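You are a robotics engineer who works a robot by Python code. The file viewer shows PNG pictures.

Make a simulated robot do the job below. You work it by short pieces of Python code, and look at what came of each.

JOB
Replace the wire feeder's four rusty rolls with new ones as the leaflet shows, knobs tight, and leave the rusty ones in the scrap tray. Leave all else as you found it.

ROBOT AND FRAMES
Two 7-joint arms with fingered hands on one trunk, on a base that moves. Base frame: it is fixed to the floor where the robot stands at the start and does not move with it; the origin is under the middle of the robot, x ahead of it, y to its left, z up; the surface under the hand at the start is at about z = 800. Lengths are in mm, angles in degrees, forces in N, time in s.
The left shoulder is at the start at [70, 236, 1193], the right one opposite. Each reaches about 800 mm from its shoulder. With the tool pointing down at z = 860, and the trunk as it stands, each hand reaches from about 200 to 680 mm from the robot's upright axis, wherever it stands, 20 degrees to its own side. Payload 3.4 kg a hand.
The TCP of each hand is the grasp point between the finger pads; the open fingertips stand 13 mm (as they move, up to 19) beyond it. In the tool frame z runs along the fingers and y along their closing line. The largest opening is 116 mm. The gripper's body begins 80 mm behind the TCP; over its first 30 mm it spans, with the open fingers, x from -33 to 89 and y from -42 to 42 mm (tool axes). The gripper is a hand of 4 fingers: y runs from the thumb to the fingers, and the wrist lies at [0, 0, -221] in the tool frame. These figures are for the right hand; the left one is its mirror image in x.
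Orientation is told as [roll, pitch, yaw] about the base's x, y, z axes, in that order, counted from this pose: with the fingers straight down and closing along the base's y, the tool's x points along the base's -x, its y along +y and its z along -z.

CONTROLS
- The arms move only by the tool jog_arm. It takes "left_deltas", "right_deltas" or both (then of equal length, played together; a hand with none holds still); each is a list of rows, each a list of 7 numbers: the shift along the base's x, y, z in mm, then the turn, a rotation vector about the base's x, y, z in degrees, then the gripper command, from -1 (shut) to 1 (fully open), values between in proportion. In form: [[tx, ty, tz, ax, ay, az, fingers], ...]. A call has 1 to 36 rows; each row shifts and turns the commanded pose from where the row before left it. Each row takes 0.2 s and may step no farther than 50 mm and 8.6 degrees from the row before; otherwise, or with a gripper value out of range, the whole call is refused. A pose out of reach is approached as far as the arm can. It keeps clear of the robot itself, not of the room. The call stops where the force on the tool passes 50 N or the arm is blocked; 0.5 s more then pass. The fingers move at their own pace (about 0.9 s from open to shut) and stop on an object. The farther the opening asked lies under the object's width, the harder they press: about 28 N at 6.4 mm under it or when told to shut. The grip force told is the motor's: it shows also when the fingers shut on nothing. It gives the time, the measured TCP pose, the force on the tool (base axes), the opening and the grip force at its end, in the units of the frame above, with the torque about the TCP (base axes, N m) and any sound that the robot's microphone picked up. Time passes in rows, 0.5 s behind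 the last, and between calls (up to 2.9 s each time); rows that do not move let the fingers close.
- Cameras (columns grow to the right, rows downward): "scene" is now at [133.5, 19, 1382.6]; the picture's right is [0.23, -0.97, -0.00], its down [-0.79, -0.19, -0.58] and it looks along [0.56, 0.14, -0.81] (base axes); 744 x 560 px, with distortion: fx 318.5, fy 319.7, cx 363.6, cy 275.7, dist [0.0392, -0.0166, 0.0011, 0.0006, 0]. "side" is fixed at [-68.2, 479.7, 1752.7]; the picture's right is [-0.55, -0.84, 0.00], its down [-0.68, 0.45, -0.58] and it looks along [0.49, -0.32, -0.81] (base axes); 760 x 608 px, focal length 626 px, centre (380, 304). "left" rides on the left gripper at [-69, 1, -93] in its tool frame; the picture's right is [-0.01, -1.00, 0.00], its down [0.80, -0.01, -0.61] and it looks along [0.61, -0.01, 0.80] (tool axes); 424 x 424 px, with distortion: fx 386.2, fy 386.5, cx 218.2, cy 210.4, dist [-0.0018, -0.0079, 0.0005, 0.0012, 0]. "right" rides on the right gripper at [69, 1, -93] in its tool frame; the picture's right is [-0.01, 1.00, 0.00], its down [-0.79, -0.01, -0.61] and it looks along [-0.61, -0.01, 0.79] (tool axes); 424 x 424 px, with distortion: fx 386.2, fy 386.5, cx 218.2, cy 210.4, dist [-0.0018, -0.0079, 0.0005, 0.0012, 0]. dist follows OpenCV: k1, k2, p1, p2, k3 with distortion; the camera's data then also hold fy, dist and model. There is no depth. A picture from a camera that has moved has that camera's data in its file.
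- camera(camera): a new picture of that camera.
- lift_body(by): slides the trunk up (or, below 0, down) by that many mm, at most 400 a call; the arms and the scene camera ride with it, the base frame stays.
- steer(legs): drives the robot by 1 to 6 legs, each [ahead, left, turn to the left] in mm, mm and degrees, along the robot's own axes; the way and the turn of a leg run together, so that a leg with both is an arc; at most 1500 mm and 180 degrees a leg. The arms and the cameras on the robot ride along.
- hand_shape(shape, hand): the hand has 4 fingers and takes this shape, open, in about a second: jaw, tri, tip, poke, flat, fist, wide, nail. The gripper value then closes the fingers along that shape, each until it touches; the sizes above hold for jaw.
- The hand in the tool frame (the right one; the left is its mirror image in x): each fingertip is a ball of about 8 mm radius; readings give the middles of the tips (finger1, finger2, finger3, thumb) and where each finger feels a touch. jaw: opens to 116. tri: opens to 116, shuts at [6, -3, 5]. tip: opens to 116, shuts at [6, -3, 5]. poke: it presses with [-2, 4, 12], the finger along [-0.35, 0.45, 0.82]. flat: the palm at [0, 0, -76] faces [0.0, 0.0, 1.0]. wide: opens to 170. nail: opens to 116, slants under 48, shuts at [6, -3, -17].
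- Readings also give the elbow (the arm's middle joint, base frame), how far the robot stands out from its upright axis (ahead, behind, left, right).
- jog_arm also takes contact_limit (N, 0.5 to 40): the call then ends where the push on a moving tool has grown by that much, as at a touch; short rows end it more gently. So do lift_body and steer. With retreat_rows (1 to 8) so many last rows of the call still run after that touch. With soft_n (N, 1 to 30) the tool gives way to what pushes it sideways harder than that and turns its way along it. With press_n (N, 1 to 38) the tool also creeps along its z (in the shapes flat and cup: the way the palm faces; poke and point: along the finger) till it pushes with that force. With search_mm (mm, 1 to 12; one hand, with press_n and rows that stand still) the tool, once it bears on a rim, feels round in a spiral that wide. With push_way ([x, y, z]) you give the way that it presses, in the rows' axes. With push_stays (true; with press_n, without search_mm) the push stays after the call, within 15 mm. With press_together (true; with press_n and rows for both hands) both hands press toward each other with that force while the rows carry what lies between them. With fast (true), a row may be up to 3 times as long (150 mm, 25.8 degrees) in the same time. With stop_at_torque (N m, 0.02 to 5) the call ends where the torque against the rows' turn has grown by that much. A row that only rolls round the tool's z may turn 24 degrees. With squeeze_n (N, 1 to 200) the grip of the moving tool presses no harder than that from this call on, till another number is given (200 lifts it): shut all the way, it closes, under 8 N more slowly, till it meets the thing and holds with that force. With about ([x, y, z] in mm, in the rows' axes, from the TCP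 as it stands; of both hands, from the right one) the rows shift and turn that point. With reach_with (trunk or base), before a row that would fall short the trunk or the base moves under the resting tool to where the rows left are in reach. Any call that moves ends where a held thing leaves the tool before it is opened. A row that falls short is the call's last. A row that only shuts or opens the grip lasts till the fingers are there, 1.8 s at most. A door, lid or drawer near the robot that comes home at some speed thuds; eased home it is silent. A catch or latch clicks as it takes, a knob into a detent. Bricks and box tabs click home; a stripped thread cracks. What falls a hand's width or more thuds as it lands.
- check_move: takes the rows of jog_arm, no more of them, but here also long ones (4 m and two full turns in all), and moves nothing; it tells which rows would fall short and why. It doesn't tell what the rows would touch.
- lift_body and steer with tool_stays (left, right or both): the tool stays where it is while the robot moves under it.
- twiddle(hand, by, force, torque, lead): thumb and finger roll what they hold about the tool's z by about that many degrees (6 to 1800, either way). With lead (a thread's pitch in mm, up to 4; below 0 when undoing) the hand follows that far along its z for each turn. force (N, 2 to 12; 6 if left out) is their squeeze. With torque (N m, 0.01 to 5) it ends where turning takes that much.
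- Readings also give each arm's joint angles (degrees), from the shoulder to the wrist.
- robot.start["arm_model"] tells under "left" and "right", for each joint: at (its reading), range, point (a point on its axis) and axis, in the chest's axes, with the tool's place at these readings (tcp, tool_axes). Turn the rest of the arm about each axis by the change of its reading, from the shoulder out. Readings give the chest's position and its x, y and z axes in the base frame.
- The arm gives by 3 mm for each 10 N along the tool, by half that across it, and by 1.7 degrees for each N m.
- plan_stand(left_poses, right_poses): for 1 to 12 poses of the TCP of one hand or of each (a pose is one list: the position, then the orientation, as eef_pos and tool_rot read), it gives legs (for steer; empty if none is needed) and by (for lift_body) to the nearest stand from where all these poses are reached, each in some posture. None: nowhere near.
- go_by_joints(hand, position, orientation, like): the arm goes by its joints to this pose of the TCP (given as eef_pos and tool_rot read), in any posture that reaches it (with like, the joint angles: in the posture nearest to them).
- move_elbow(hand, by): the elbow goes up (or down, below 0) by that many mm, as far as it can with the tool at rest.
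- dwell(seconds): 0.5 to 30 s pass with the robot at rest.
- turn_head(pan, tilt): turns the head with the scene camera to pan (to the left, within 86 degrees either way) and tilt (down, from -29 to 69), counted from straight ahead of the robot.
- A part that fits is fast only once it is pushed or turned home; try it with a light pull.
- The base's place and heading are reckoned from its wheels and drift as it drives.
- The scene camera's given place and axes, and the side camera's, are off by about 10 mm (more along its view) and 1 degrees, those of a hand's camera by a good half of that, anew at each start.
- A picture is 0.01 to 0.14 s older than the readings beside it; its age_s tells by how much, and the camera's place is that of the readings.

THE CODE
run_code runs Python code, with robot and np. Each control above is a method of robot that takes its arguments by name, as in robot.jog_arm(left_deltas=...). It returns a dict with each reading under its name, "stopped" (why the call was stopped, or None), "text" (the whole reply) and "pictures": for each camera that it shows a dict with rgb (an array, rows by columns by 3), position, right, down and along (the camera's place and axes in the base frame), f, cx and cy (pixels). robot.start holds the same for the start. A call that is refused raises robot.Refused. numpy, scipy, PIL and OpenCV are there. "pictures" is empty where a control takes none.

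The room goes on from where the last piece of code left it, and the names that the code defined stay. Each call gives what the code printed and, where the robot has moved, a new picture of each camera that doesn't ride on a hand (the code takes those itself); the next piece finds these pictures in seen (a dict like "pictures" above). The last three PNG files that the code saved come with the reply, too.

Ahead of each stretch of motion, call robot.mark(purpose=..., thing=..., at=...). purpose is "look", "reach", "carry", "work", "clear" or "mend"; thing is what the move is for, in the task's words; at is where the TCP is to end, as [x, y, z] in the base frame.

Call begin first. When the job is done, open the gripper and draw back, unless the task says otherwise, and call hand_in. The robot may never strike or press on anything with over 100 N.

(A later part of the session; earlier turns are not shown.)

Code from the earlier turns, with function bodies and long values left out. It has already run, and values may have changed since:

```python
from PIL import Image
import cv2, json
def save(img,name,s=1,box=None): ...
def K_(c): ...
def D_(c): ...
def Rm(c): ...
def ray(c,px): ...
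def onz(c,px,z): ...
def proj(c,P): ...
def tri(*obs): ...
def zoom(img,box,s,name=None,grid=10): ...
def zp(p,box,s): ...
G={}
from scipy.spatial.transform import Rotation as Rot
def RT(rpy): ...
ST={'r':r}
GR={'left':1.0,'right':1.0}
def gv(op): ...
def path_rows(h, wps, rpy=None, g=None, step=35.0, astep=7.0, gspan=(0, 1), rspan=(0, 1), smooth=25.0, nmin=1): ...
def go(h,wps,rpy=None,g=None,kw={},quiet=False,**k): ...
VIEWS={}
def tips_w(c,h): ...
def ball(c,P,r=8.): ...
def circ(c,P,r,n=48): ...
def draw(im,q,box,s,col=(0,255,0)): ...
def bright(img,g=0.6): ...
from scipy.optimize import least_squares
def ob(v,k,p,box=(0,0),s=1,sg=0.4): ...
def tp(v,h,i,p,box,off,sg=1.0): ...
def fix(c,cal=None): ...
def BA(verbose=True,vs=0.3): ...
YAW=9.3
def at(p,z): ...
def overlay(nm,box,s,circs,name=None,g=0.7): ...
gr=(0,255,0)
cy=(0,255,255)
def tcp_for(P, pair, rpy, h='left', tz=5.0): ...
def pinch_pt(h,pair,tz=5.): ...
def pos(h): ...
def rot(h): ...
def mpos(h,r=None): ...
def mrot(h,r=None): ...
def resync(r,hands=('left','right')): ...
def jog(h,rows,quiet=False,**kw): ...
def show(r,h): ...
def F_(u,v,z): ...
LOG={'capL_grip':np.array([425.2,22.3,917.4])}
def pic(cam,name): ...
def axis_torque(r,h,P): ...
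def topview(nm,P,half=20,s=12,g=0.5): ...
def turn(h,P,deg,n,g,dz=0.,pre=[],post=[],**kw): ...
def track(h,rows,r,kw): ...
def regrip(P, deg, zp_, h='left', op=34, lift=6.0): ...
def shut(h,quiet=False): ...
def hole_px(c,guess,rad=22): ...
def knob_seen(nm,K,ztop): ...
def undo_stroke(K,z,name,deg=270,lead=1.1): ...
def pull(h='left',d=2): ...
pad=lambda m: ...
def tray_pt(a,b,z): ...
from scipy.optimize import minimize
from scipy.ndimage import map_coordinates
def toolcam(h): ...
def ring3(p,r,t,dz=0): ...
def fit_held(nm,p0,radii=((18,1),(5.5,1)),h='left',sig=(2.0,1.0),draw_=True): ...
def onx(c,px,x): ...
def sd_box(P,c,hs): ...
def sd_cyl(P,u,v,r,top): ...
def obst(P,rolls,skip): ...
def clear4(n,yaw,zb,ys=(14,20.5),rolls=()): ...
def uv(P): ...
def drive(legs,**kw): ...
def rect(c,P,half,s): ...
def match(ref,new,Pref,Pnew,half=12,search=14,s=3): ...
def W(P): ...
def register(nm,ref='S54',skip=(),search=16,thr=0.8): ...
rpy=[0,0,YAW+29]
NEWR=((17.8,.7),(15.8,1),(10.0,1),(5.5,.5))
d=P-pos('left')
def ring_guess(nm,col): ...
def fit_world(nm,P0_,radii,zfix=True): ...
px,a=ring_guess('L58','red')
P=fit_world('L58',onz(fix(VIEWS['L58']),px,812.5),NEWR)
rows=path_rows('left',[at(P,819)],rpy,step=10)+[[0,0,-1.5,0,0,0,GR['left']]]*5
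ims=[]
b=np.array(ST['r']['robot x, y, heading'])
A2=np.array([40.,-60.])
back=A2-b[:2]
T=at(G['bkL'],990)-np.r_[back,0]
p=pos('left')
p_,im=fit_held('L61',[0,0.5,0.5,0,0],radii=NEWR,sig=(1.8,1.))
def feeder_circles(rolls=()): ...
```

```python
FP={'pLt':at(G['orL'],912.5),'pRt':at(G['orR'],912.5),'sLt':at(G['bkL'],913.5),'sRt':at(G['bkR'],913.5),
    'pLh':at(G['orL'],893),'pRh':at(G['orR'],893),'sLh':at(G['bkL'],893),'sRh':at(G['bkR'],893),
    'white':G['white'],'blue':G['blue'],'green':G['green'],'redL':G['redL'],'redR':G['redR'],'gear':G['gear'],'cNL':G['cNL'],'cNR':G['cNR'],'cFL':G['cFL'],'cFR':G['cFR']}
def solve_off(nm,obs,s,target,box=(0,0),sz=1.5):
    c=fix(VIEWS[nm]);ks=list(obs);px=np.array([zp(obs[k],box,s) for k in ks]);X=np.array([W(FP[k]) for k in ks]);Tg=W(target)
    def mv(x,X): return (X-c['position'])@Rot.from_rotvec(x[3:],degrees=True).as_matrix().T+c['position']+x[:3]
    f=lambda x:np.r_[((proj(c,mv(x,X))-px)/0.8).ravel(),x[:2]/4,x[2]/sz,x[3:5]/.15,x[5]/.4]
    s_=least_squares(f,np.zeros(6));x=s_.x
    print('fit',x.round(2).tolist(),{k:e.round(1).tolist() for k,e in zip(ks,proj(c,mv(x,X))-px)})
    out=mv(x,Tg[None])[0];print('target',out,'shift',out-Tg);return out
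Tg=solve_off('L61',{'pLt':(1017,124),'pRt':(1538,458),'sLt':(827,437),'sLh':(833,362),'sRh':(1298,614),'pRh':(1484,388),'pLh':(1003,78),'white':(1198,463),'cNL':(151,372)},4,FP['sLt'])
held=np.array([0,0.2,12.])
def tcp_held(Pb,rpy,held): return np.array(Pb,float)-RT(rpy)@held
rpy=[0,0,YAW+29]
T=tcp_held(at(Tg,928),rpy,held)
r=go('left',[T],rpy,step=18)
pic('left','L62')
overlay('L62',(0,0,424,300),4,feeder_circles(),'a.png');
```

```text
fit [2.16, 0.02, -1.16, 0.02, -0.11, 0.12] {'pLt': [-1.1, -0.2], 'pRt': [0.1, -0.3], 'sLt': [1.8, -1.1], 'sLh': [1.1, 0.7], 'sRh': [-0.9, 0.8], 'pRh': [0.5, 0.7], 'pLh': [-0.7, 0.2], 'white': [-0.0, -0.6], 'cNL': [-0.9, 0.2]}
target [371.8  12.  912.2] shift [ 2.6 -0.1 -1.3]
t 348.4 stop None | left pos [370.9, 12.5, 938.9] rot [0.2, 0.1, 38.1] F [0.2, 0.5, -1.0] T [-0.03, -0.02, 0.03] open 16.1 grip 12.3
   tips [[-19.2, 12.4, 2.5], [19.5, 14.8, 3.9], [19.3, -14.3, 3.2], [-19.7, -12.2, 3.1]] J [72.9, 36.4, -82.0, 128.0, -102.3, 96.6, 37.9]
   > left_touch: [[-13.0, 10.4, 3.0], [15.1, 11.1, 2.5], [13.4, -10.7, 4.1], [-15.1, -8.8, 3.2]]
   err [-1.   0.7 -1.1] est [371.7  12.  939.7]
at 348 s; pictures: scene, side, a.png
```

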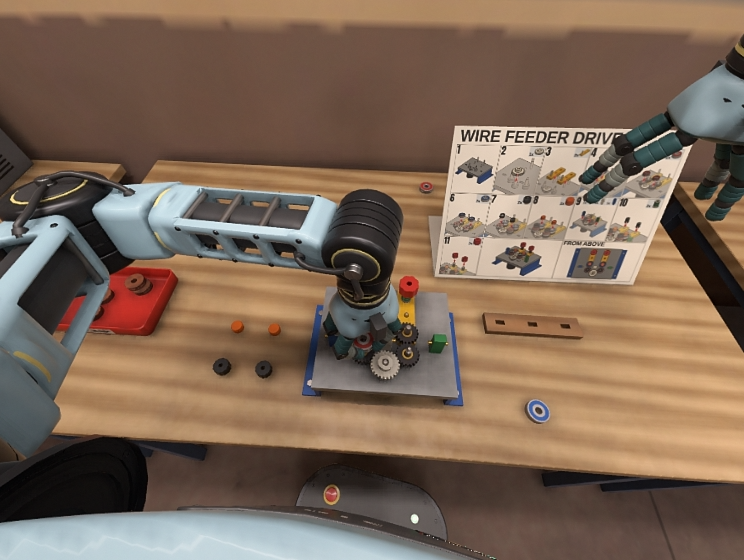

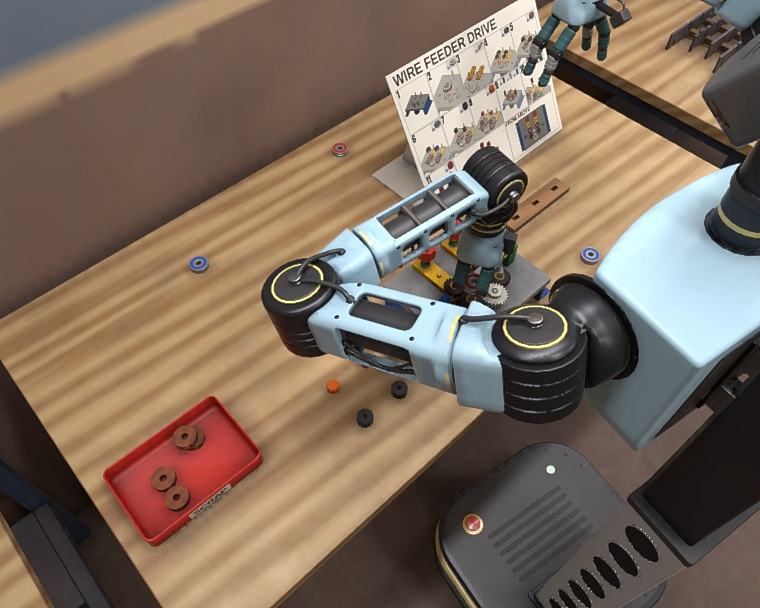

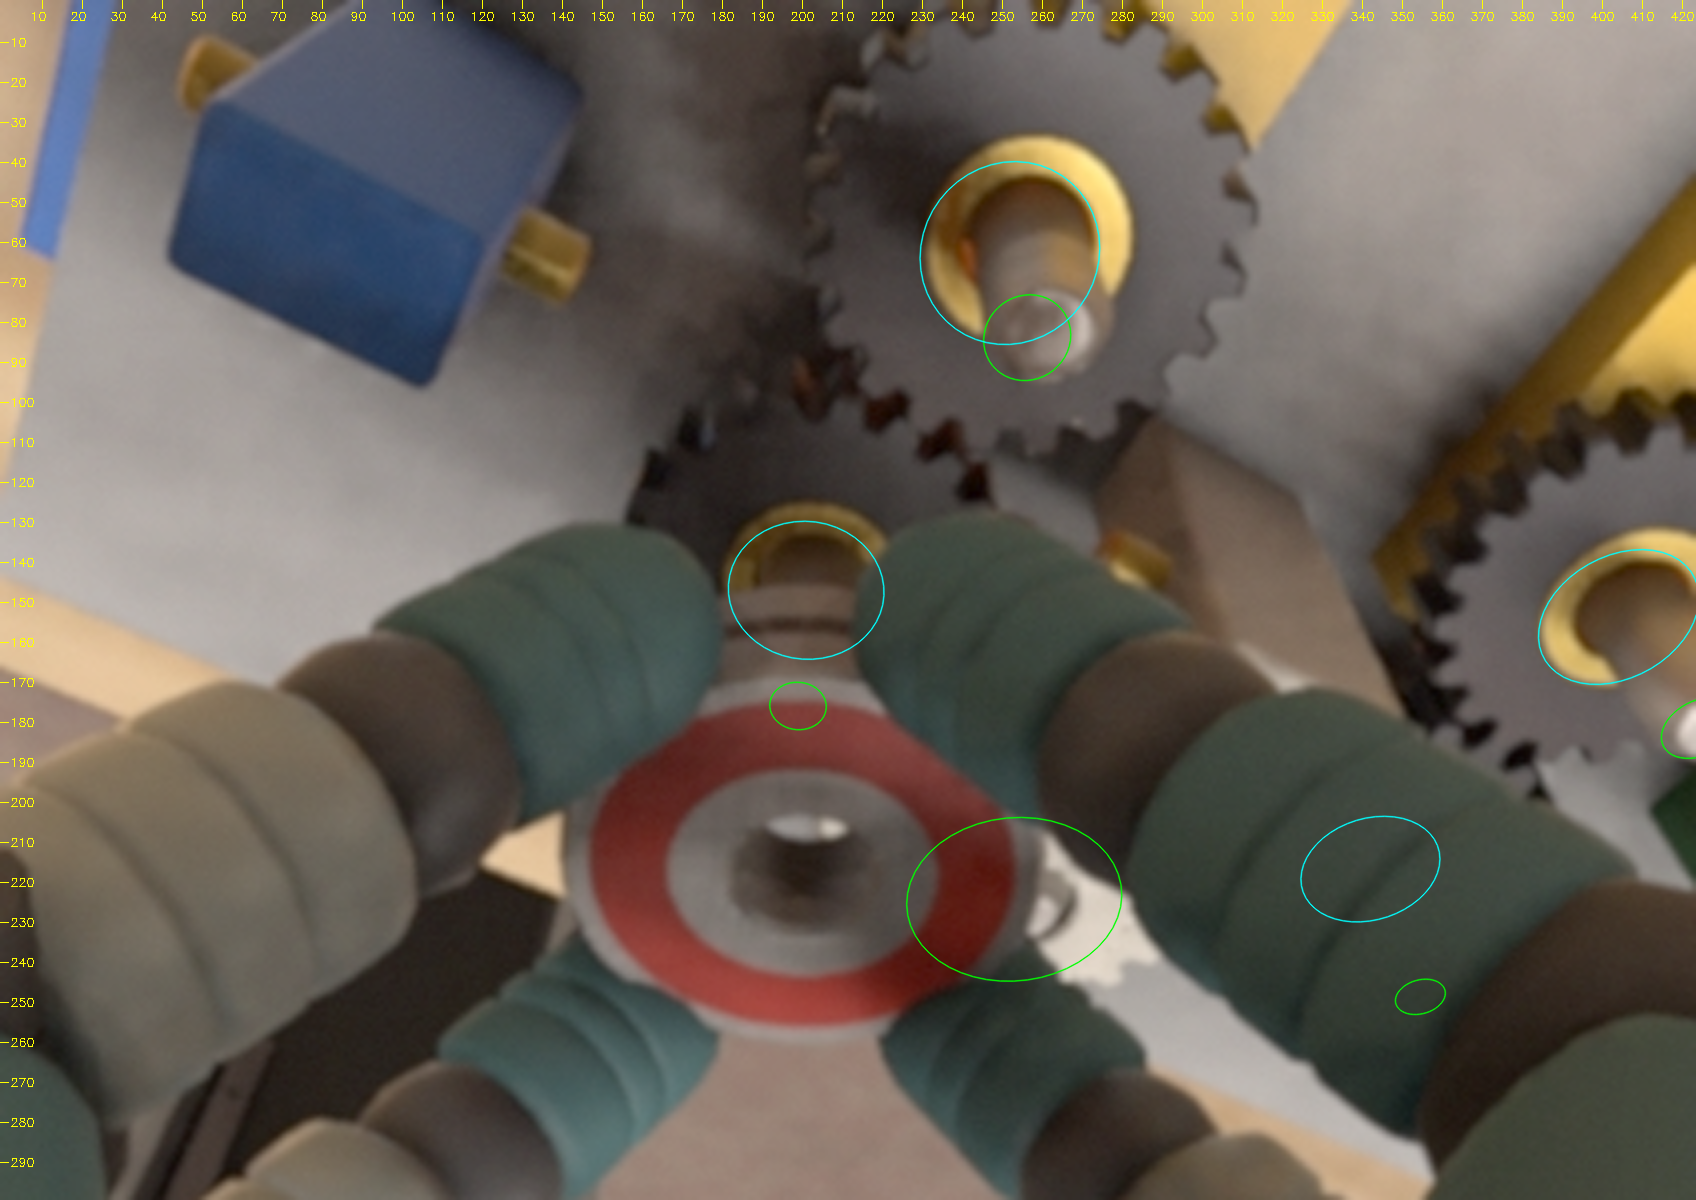

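```python
Tg=solve_off('L62',{'pLt':(1047,333),'pLh':(1030,240),'blue':(324,247),'sLh':(811,581),'pRh':(1632,607)},4,FP['sLt'])
p_,im=fit_held('L62',[0,0.5,0.5,0,0],radii=NEWR,sig=(1.8,1.));print(p_)
T=tcp_held(at(Tg,917),rpy,held);print(T,pos('left'))
robot.mark(purpose='work',thing='first new red roll onto the left front shaft',at=(T-[0,0,16]).tolist())
rows=path_rows('left',[T],rpy,step=5)+[[0,0,-1.6,0,0,0,-1]]*10
r=jog('left',rows,contact_limit=4)
pic('left','L63');save(bright(VIEWS['L63']['rgb'],.7),'a.png',2.5)
```

```text
fit [1.6, -0.52, 0.61, 0.14, -0.05, -0.1] {'pLt': [-0.7, -1.9], 'pLh': [-1.4, 0.9], 'blue': [0.4, -0.2], 'sLh': [1.5, 0.6], 'pRh': [0.4, 1.0]}
target [370.8  11.9 914. ] shift [ 1.6 -0.1  0.5]
[ 0.   0.2  0.1  0.7 -0.8]
[371.   11.8 929. ] [371.7  12.  939.7]
t 351.7 stop stopped in row 13 (left hand): the force on the tool changed by as much as was asked; the commanded pose now lies on the row's line, as far along as the tool got | left pos [370.4, 11.7, 917.4] rot [0.2, 0.0, 38.0] F [0.8, -0.3, -0.8] T [0.01, 0.01, 0.0] open 16.2 grip 12.7
   tips [[-19.2, 12.4, 2.5], [19.7, 15.2, 2.9], [19.3, -14.3, 3.2], [-19.7, -12.2, 3.1]] J [70.8, 36.3, -84.4, 127.1, -105.8, 94.6, 37.3]
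   > left_touch: [[-13.8, 9.5, 3.1], [15.7, 10.9, 3.6], [15.0, -11.1, 3.6], [-15.1, -9.1, 2.9]]
   > stopped in row 13 (left hand): the force on the tool changed by as much as was asked; the commanded pose now lies on the row's line, as far along as the tool got
   err [-0.6 -0.1  4.4] est [370.8  11.8 917.4]
at 352 s; pictures: scene, side, a.png
```

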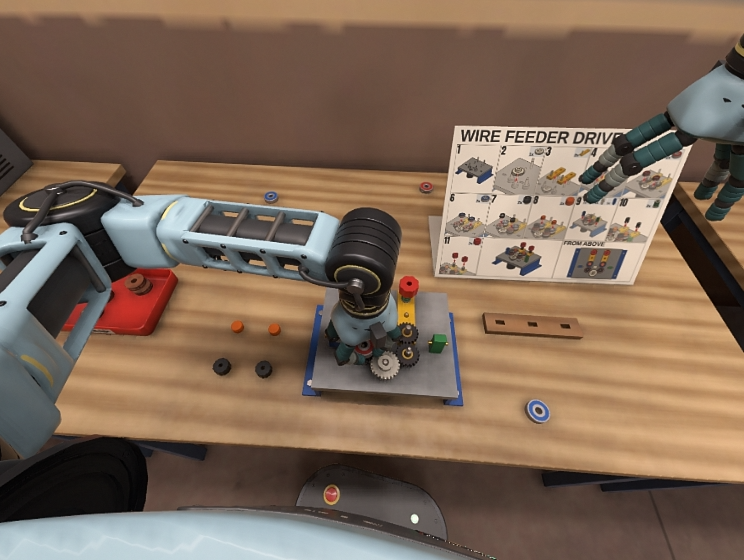

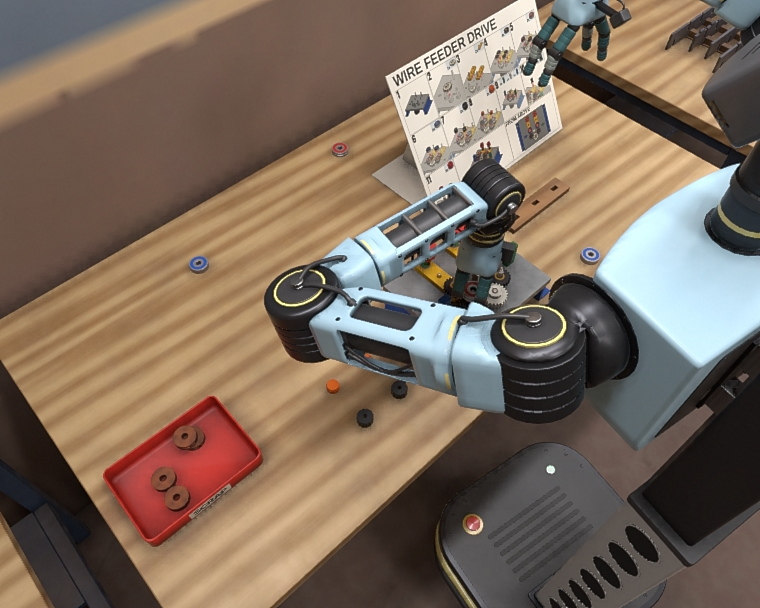

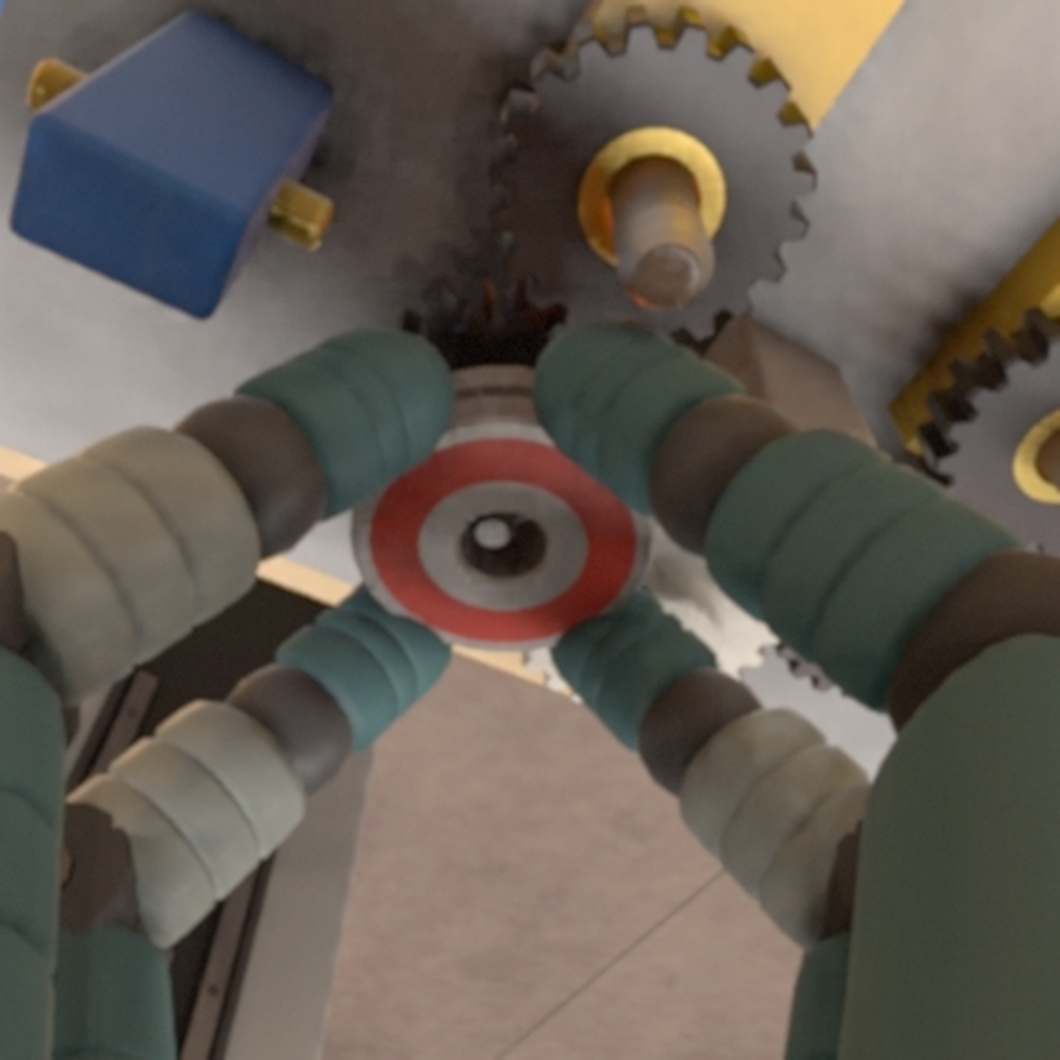

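```python
def bore_offset(nm,px,ztop_world,h='left'):
    p_,im=fit_held(nm,[0,0.3,0.2,0,0],radii=NEWR,sig=(1.8,1.),h=h)
    c=toolcam(h);zt=VIEWS[nm][h+'_pos'][2]-ztop_world
    q=onz(c,px,zt);print('roll',p_,'stud',q)
    return RT(VIEWS[nm][h+'_rot'])@np.r_[(q-p_[:3])[:2],0]
d=bore_offset('L63',zp((491,532),(0,0),2.5),913.5);print(d)
Tg=solve_off('L63',{'pLt':(664,275),'pLh':(652,197),'blue':(125,218)},2.5,FP['sLt']);print(Tg-pos('left'))
```

```text
roll [ 0.1 -0.   0.3 -1.  -1.2] stud [0.5 1.6 3.9]
[-1.3  1.   0. ]
fit [1.22, 0.86, 0.89, 0.02, -0.09, 0.03] {'pLt': [0.8, -1.8], 'pLh': [-0.8, 2.0], 'blue': [-0.1, -0.0]}
target [370.6  12.9 914.3] shift [1.4 0.9 0.8]
[-0.2  1.2 -3.1]
at 352 s; pictures: none, as the robot has not moved
```

```python
r=jog('left',[[-0.8,1.1,0.3,0,0,0,-1]]+[[0,0,-1.3,0,0,0,-1]]*4,contact_limit=5)
pic('left','L64');save(bright(VIEWS['L64']['rgb'],.7),'a.png',2.5)
```

```text
t 353.0 stop None | left pos [368.8, 12.5, 911.9] rot [0.2, 0.0, 38.0] F [1.4, 0.5, -0.7] T [0.0, -0.03, 0.01] open 16.2 grip 12.2
   tips [[-19.2, 12.4, 2.5], [19.7, 15.2, 2.9], [19.3, -14.3, 3.2], [-19.7, -12.2, 3.1]] J [70.3, 36.6, -84.9, 127.1, -106.6, 94.0, 37.1]
   > left_touch: [[-13.4, 10.5, 3.0], [15.6, 11.1, 2.5], [14.7, -10.4, 4.1], [-15.0, -8.9, 3.0]]
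   err [-1.2 -0.4 -0.6] est [369.7  12.8 912.4]
at 353 s; pictures: scene, side, a.png
```

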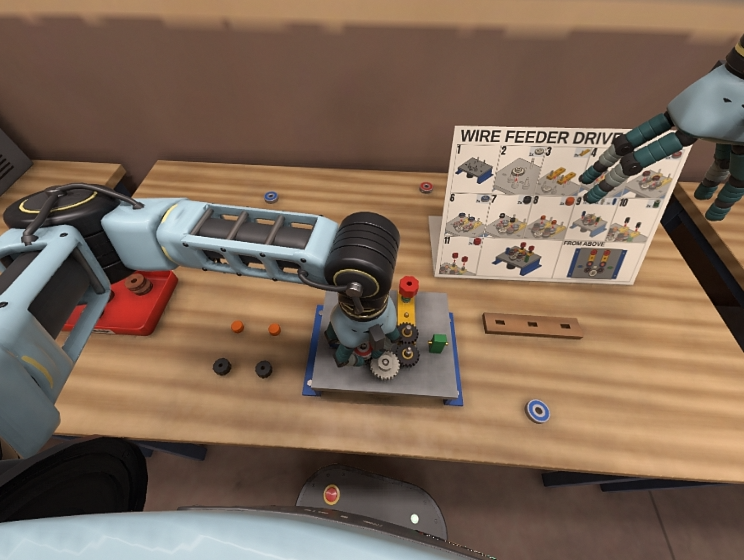

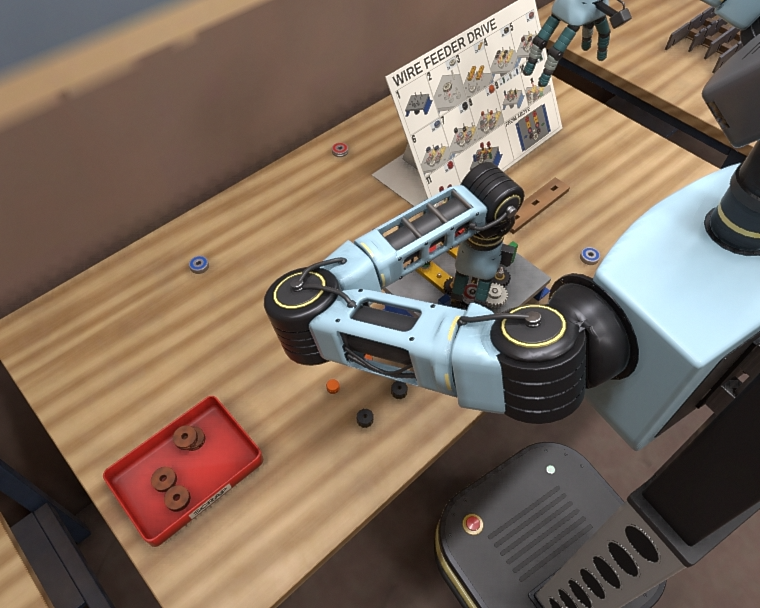

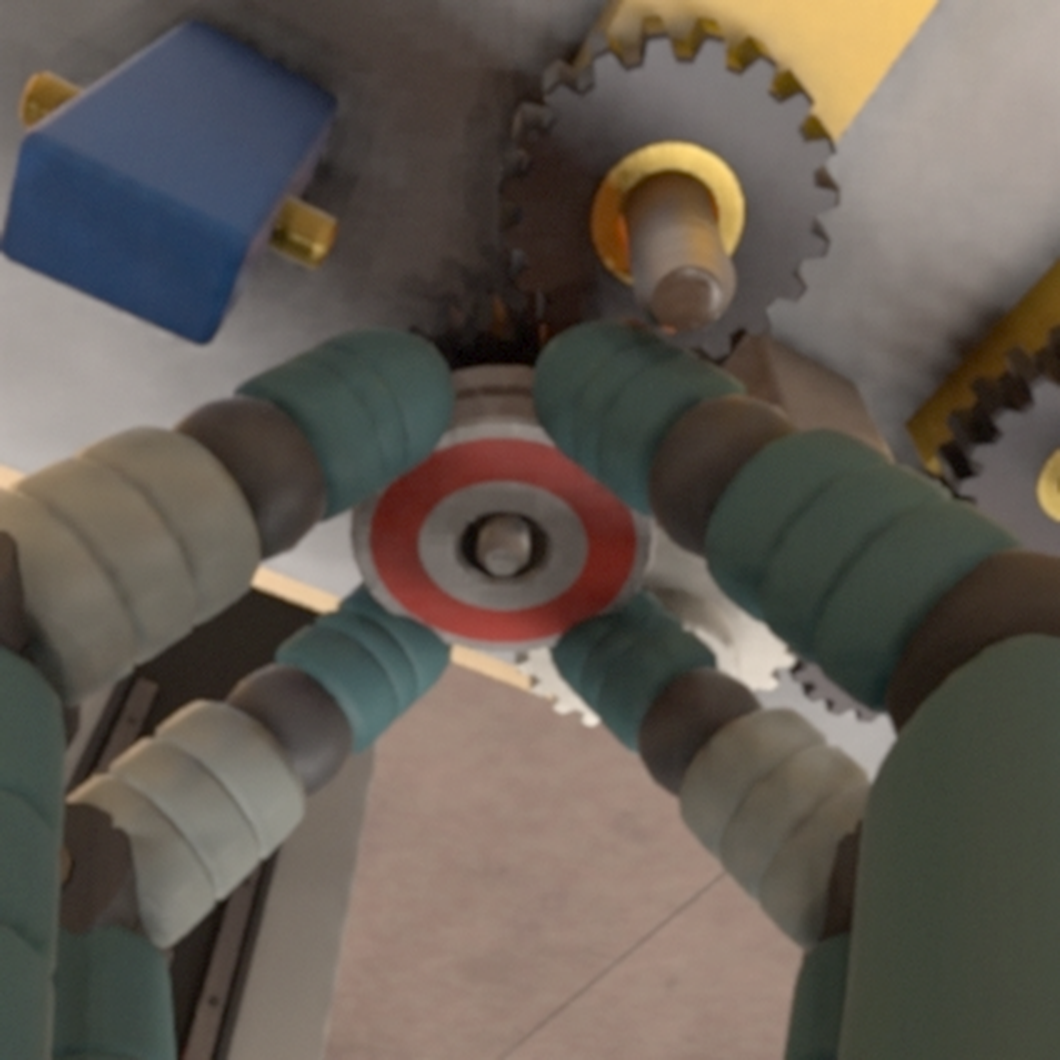

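```python
LOG['dL_ins']=pos('left')
robot.mark(purpose='clear',thing='first new red roll',at=(pos('left')+[0,0,40]).tolist())
r=jog('left',[[0,0,0,0,0,0,gv(25)]]*2)
pic('left','L65')
r=jog('left',[[0,0,6,0,0,0,gv(25)],[0,0,14,0,0,0,gv(25)],[0,0,20,0,0,0,gv(30)]])
pic('left','L66')
cs=[(W(at(G['bkL'],904.5)),r_,gr) for r_,w in NEWR]
ims=[overlay(k,(100,80,320,290),4,cs) for k in ('L65','L66')]
Image.fromarray(np.hstack(ims)).save('a.png')
px,a=ring_guess('L66','red');print(fit_world('L66',onz(fix(VIEWS['L66']),px,904.5),NEWR,False))
print(fit_held('L65',[0,0,8,0,0],radii=NEWR,sig=(1.8,1.))[0])
```

```text
t 354.6 stop None | left pos [369.3, 12.3, 911.9] rot [0.2, 0.1, 38.0] F [1.4, 1.0, 1.0] T [0.0, -0.01, 0.03] open 26.1 grip 0.1
   tips [[-19.2, 21.6, 5.2], [18.7, 19.7, 4.2], [18.4, -22.3, 5.2], [-18.4, -21.0, 5.3]] J [70.3, 36.5, -84.9, 127.0, -106.7, 94.0, 37.1]
   > left_mean force: [0.61, 0.5, -0.29]
   > left_touch: [-, -, [23.3, -24.2, 13.9], -]
   > right_mean force: [0.1, 0.04, 0.04]
   err [-0.4 -0.5 -0.5] est [369.6  12.7 912.2]
t 355.7 stop None | left pos [369.5, 12.5, 951.6] rot [0.1, 0.1, 38.0] F [-0.4, 0.1, 0.0] T [0.04, 0.01, 0.01] open 29.0 grip 0.0
   tips [[-18.4, 22.8, 5.4], [19.0, 23.0, 5.3], [18.8, -22.8, 4.7], [-18.9, -23.2, 5.1]] J [73.9, 36.3, -80.4, 128.5, -100.3, 98.0, 38.4]
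   err [-0.1 -0.2 -0.6] est [369.6  12.6 952.1]
[370.1  12.6 906. ]
[-0.4  0.3  5.9  1.  -0.9]
at 356 s; pictures: scene, side, a.png
```

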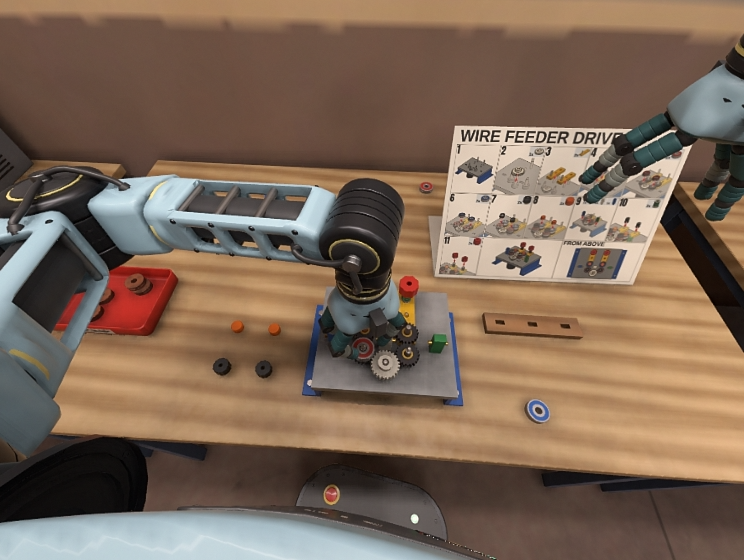

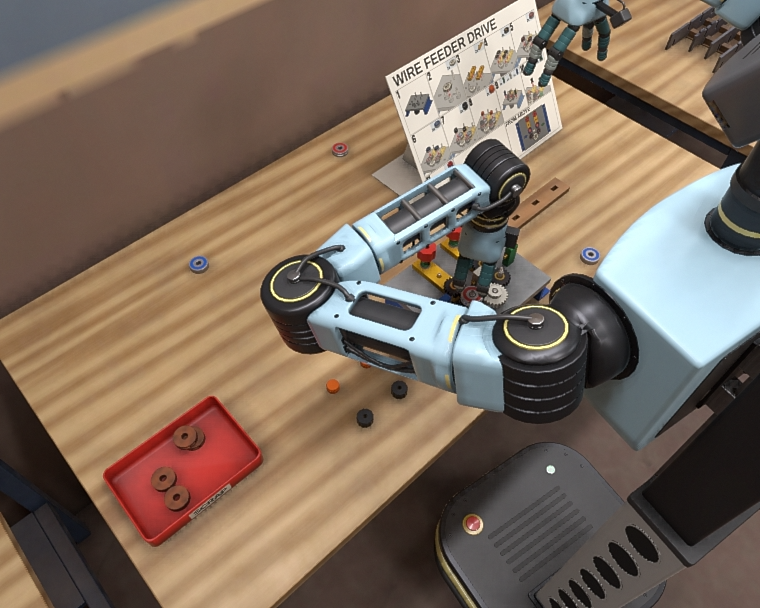

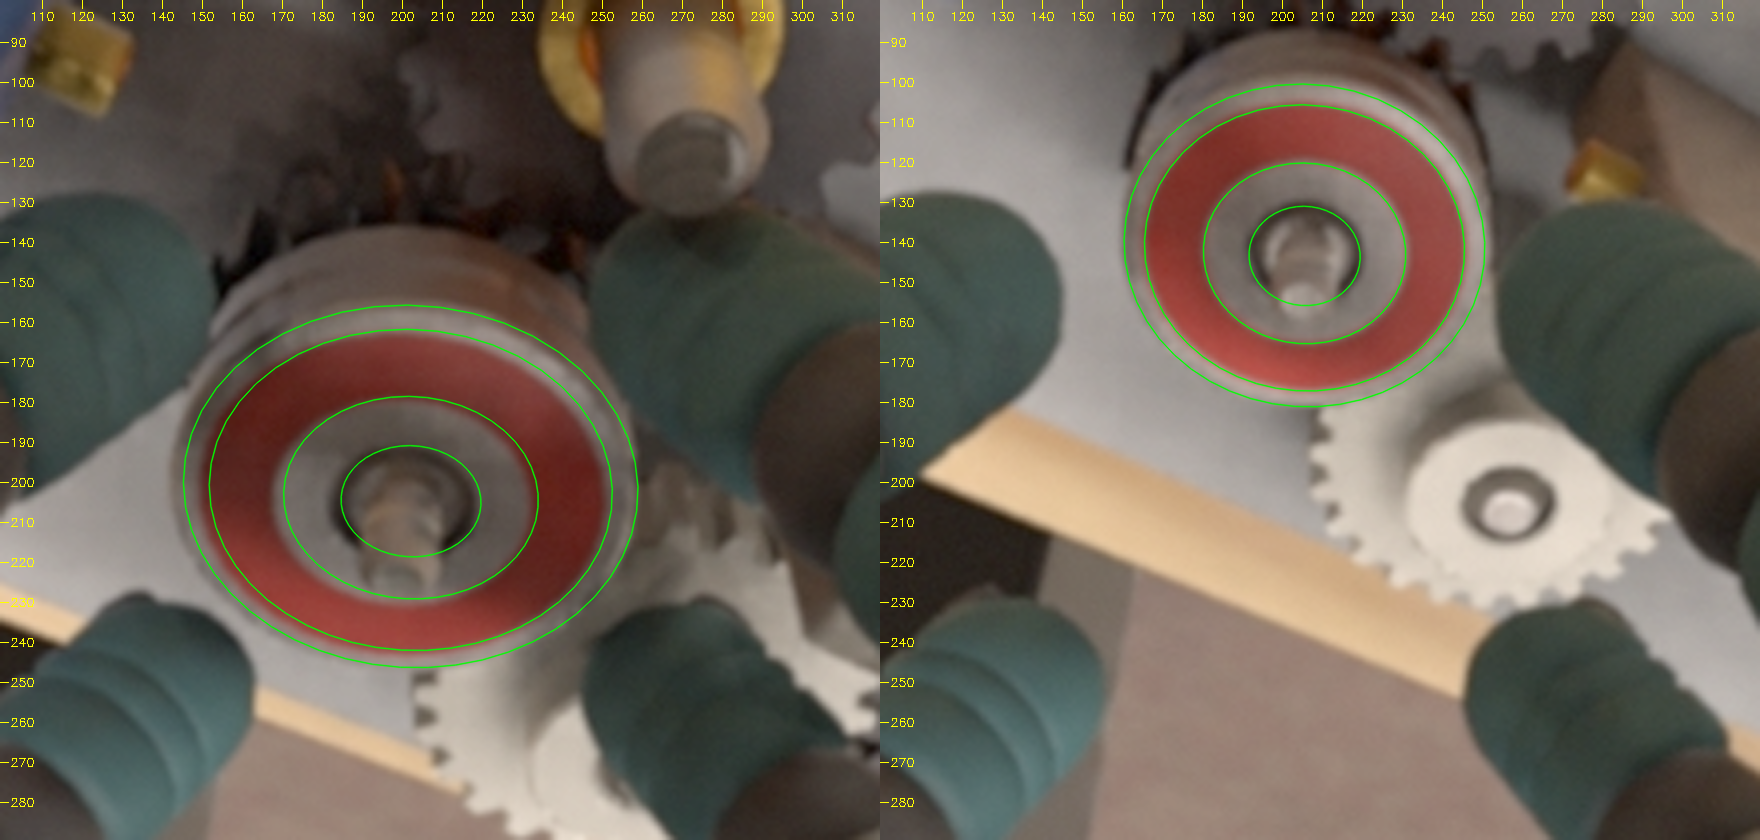

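```python
def leg_to(x,y,th):
    b=np.array(ST['r']['robot x, y, heading'],float);dth=th-b[2]
    d=Rot.from_euler('z',-(b[2]+dth/2),degrees=True).apply([x-b[0],y-b[1],0])[:2]/np.sinc(dth/360)
    return [float(d[0]),float(d[1]),float(dth)]
def local(P,b): return Rot.from_euler('z',-b[2],degrees=True).apply(np.array(P,float)-[b[0],b[1],0])
def world(Pl,b): return Rot.from_euler('z',b[2],degrees=True).apply(Pl)+[b[0],b[1],0]
B2=(203,-132,-25.7);b=np.array(ST['r']['robot x, y, heading'],float)
T=world(local([770,55,960],B2),b);print(T,leg_to(*B2))
robot.mark(purpose='reach',thing='second new red roll',at=at(G['nR2'],814).tolist())
p=pos('left')
rows=path_rows('left',[at(p+[10,40,0],985),T],[0,0,YAW+70+26],gv(34),step=32,smooth=50)
print(robot.check_move(left_deltas=rows)['text'])
r=jog('left',rows)
pic('scene','S67')
zoom(VIEWS['S67']['rgb'],(325,300,455,390),10,'a.png');
```

```text
[469.4 355.1 960. ] [173.3630103243714, -33.14527524191328, -26.099999999999998]
every row is in reach
left fingertips at the last pose, as now bent (base frame): [[442.0, 367.0, 954.0], [453.0, 331.0, 954.0], [497.0, 343.0, 954.0], [487.0, 380.0, 954.0]]
t 360.0 stop None | left pos [470.5, 354.6, 960.4] rot [-0.3, -0.1, 105.5] F [-0.5, -0.6, -0.2] T [0.0, -0.03, 0.0] open 32.9 grip 0.1
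   tips [[-19.0, 25.2, 5.3], [18.0, 25.1, 5.1], [18.5, -25.4, 5.3], [-19.4, -25.8, 5.0]] J [67.4, 81.8, -68.3, 104.6, -93.5, 89.9, 37.6]
   err [ 1.1 -0.5  0.4] est [469.7 355.  960.1]
at 360 s; pictures: scene, side, a.png
```

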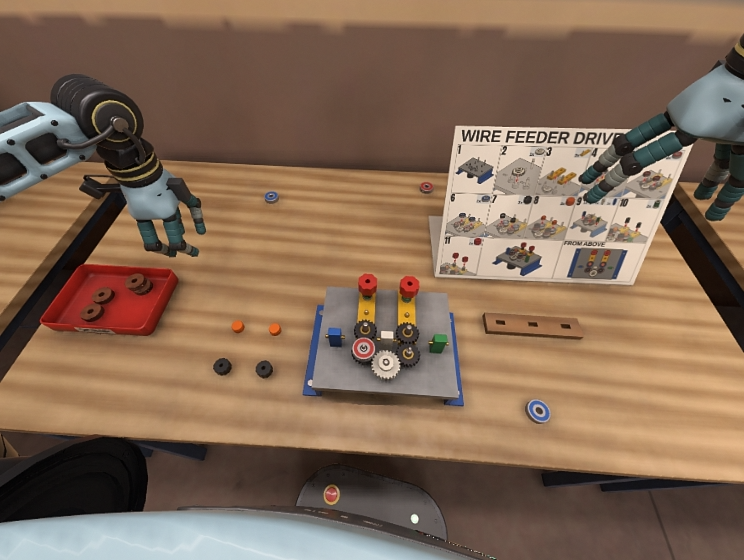

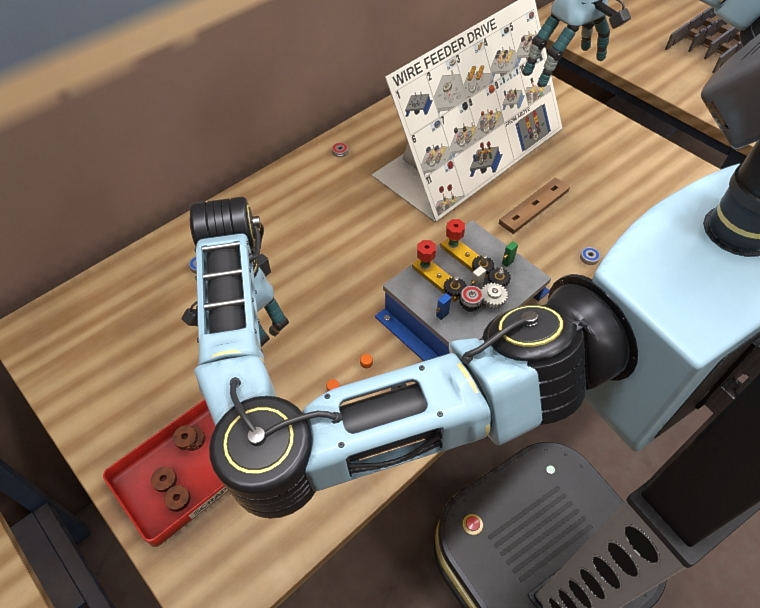

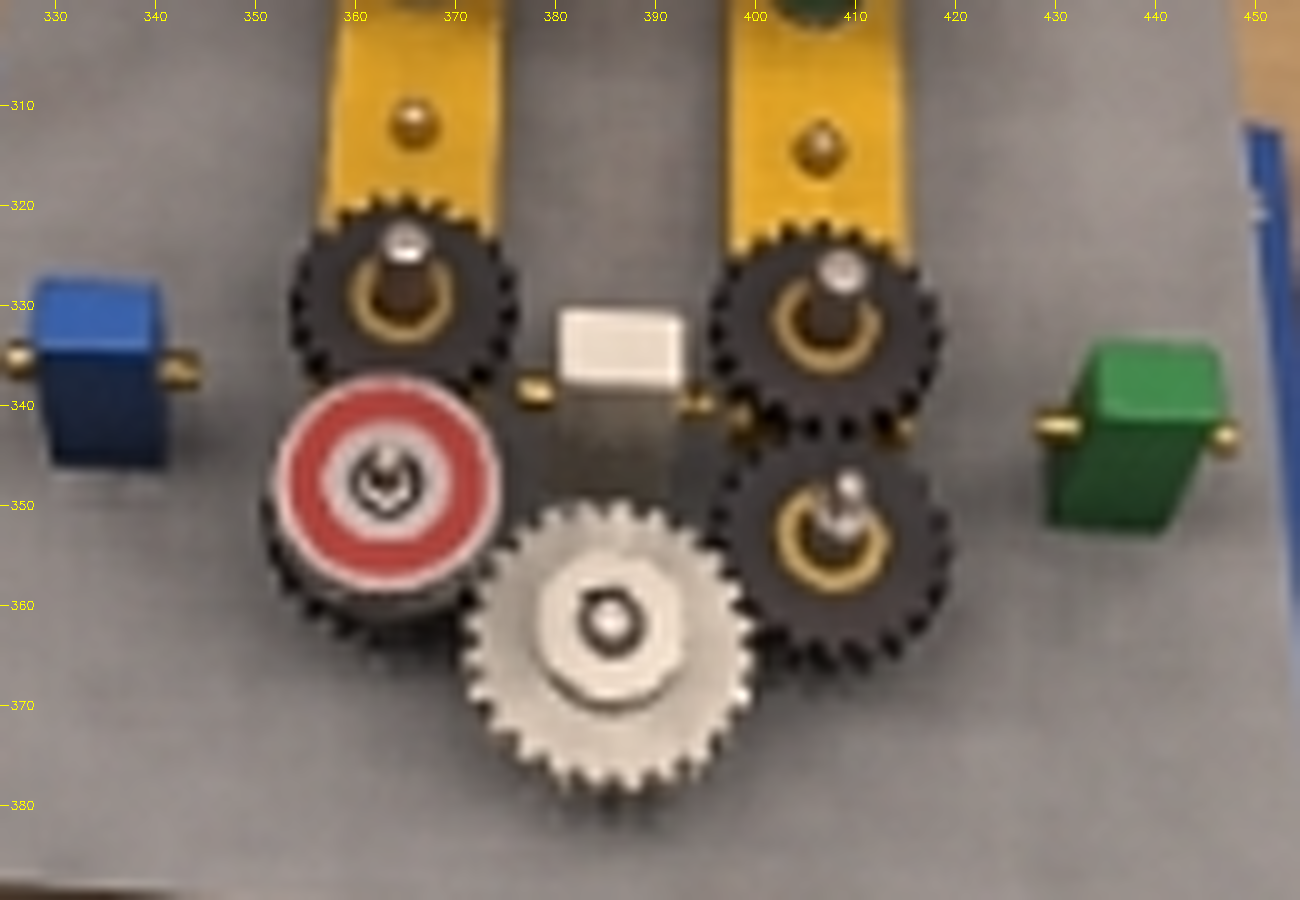

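```python
r=drive([leg_to(*B2)],contact_limit=10)
pic('scene','S68');pic('side','D68')
register('S68',skip=('nR1',),thr=0.75)
P=W(G['nR2']);print(P)
rpy=[0,0,YAW+70]
print(robot.check_move(left_deltas=path_rows('left',[at(P+[-10,15,0],925),at(P,890),at(P,813)],rpy,gv(34),step=20))['text'])
print(r['left_elbow'])
```

```text
left e [ 4.   0.5 -1.6]
right e [ 7.4 -0.  -1.5]
base [ 201.9 -130.9  -24.8] None chest [207.3, -132.0, 1199.0]
t 364.4 stop None | left pos [770.1, 65.3, 958.5] rot [-0.2, -0.1, 80.6] F [0.2, 0.2, 0.3] T [-0.01, -0.03, -0.01] open 32.9 grip 0.0
   tips [[-19.0, 25.2, 5.3], [18.0, 25.1, 5.1], [18.5, -25.4, 5.3], [-19.4, -25.8, 5.0]] J [67.4, 81.8, -68.3, 104.6, -93.5, 89.9, 37.6]
drift deg 0.97 at feeder [-0.5  3.2  0. ]
[(('redL', 0.86), [0.6, -0.5]), (('redR', 0.81), [0.5, -0.3]), (('green', 0.76), [0.7, -1.2]), (('white', 0.93), [-0.2, -0.1]), (('h1', 0.95), [-0.0, 0.2]), (('h2', 0.97), [-0.2, 0.3]), (('h3', 0.94), [-0.2, 0.3]), (('nB1', 0.88), [-0.3, -0.0]), (('nB2', 0.89), [-0.1, 0.4])]
[898.1 -30.8 812. ]
every row is in reach
left fingertips at the last pose, as now bent (base frame): [[877.0, -7.0, 809.0], [869.0, -45.0, 809.0], [919.0, -54.0, 809.0], [926.0, -17.0, 809.0]]
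[536.1, 268.7, 1181.4]
at 364 s; pictures: scene, side
```

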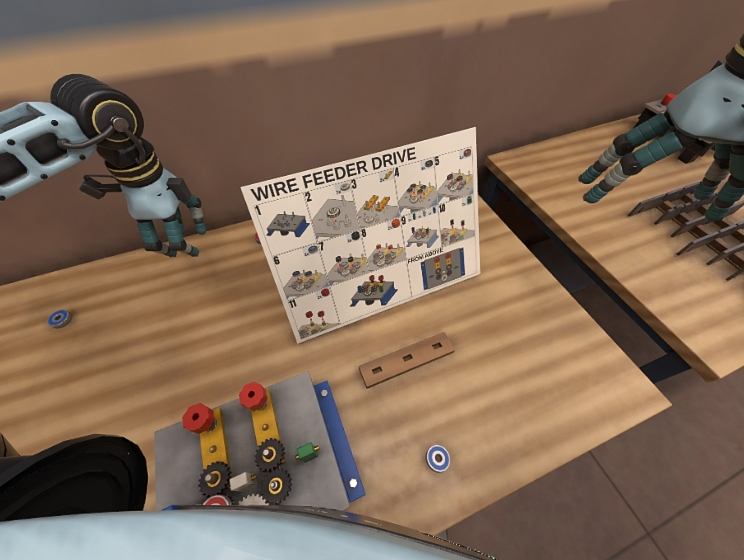

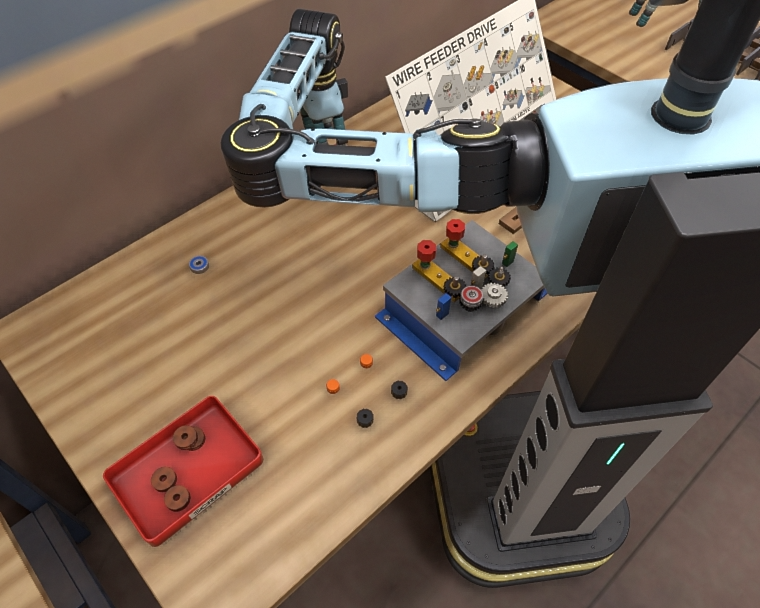

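```python
r=go('left',[at(P+[-25,30,0],935),at(P,905),at(P,865)],rpy,gv(34),step=22,smooth=30)
print(r['left_elbow'])
pic('left','L69')
px,a=ring_guess('L69','red');P=fit_world('L69',onz(fix(VIEWS['L69']),px,812.5),NEWR);print(px,a,P,fit_world('L69',P,NEWR,False),pos('left'))
overlay('L69',(0,0,424,424),2.5,[(P,r_,gr) for r_,w in NEWR],'a.png');
```

```text
t 367.1 stop None | left pos [896.8, -32.9, 866.2] rot [0.2, 0.3, 79.3] F [-0.2, -0.5, -0.6] T [0.01, 0.01, -0.01] open 33.1 grip 0.0
   tips [[-19.0, 25.2, 5.3], [18.0, 25.1, 5.1], [18.5, -25.4, 5.3], [-19.4, -25.8, 5.0]] J [69.2, 41.5, -71.4, 51.6, -104.7, 83.8, 22.3]
   err [-1.3 -2.1  1.2] est [897.8 -31.3 865.3]
[627.6, 110.5, 1128.0]
[205.5 129. ] 2534 [898.4 -29.2 812.5] [898.5 -28.9 813. ] [897.8 -31.3 865.3]
at 367 s; pictures: scene, side, a.png
```

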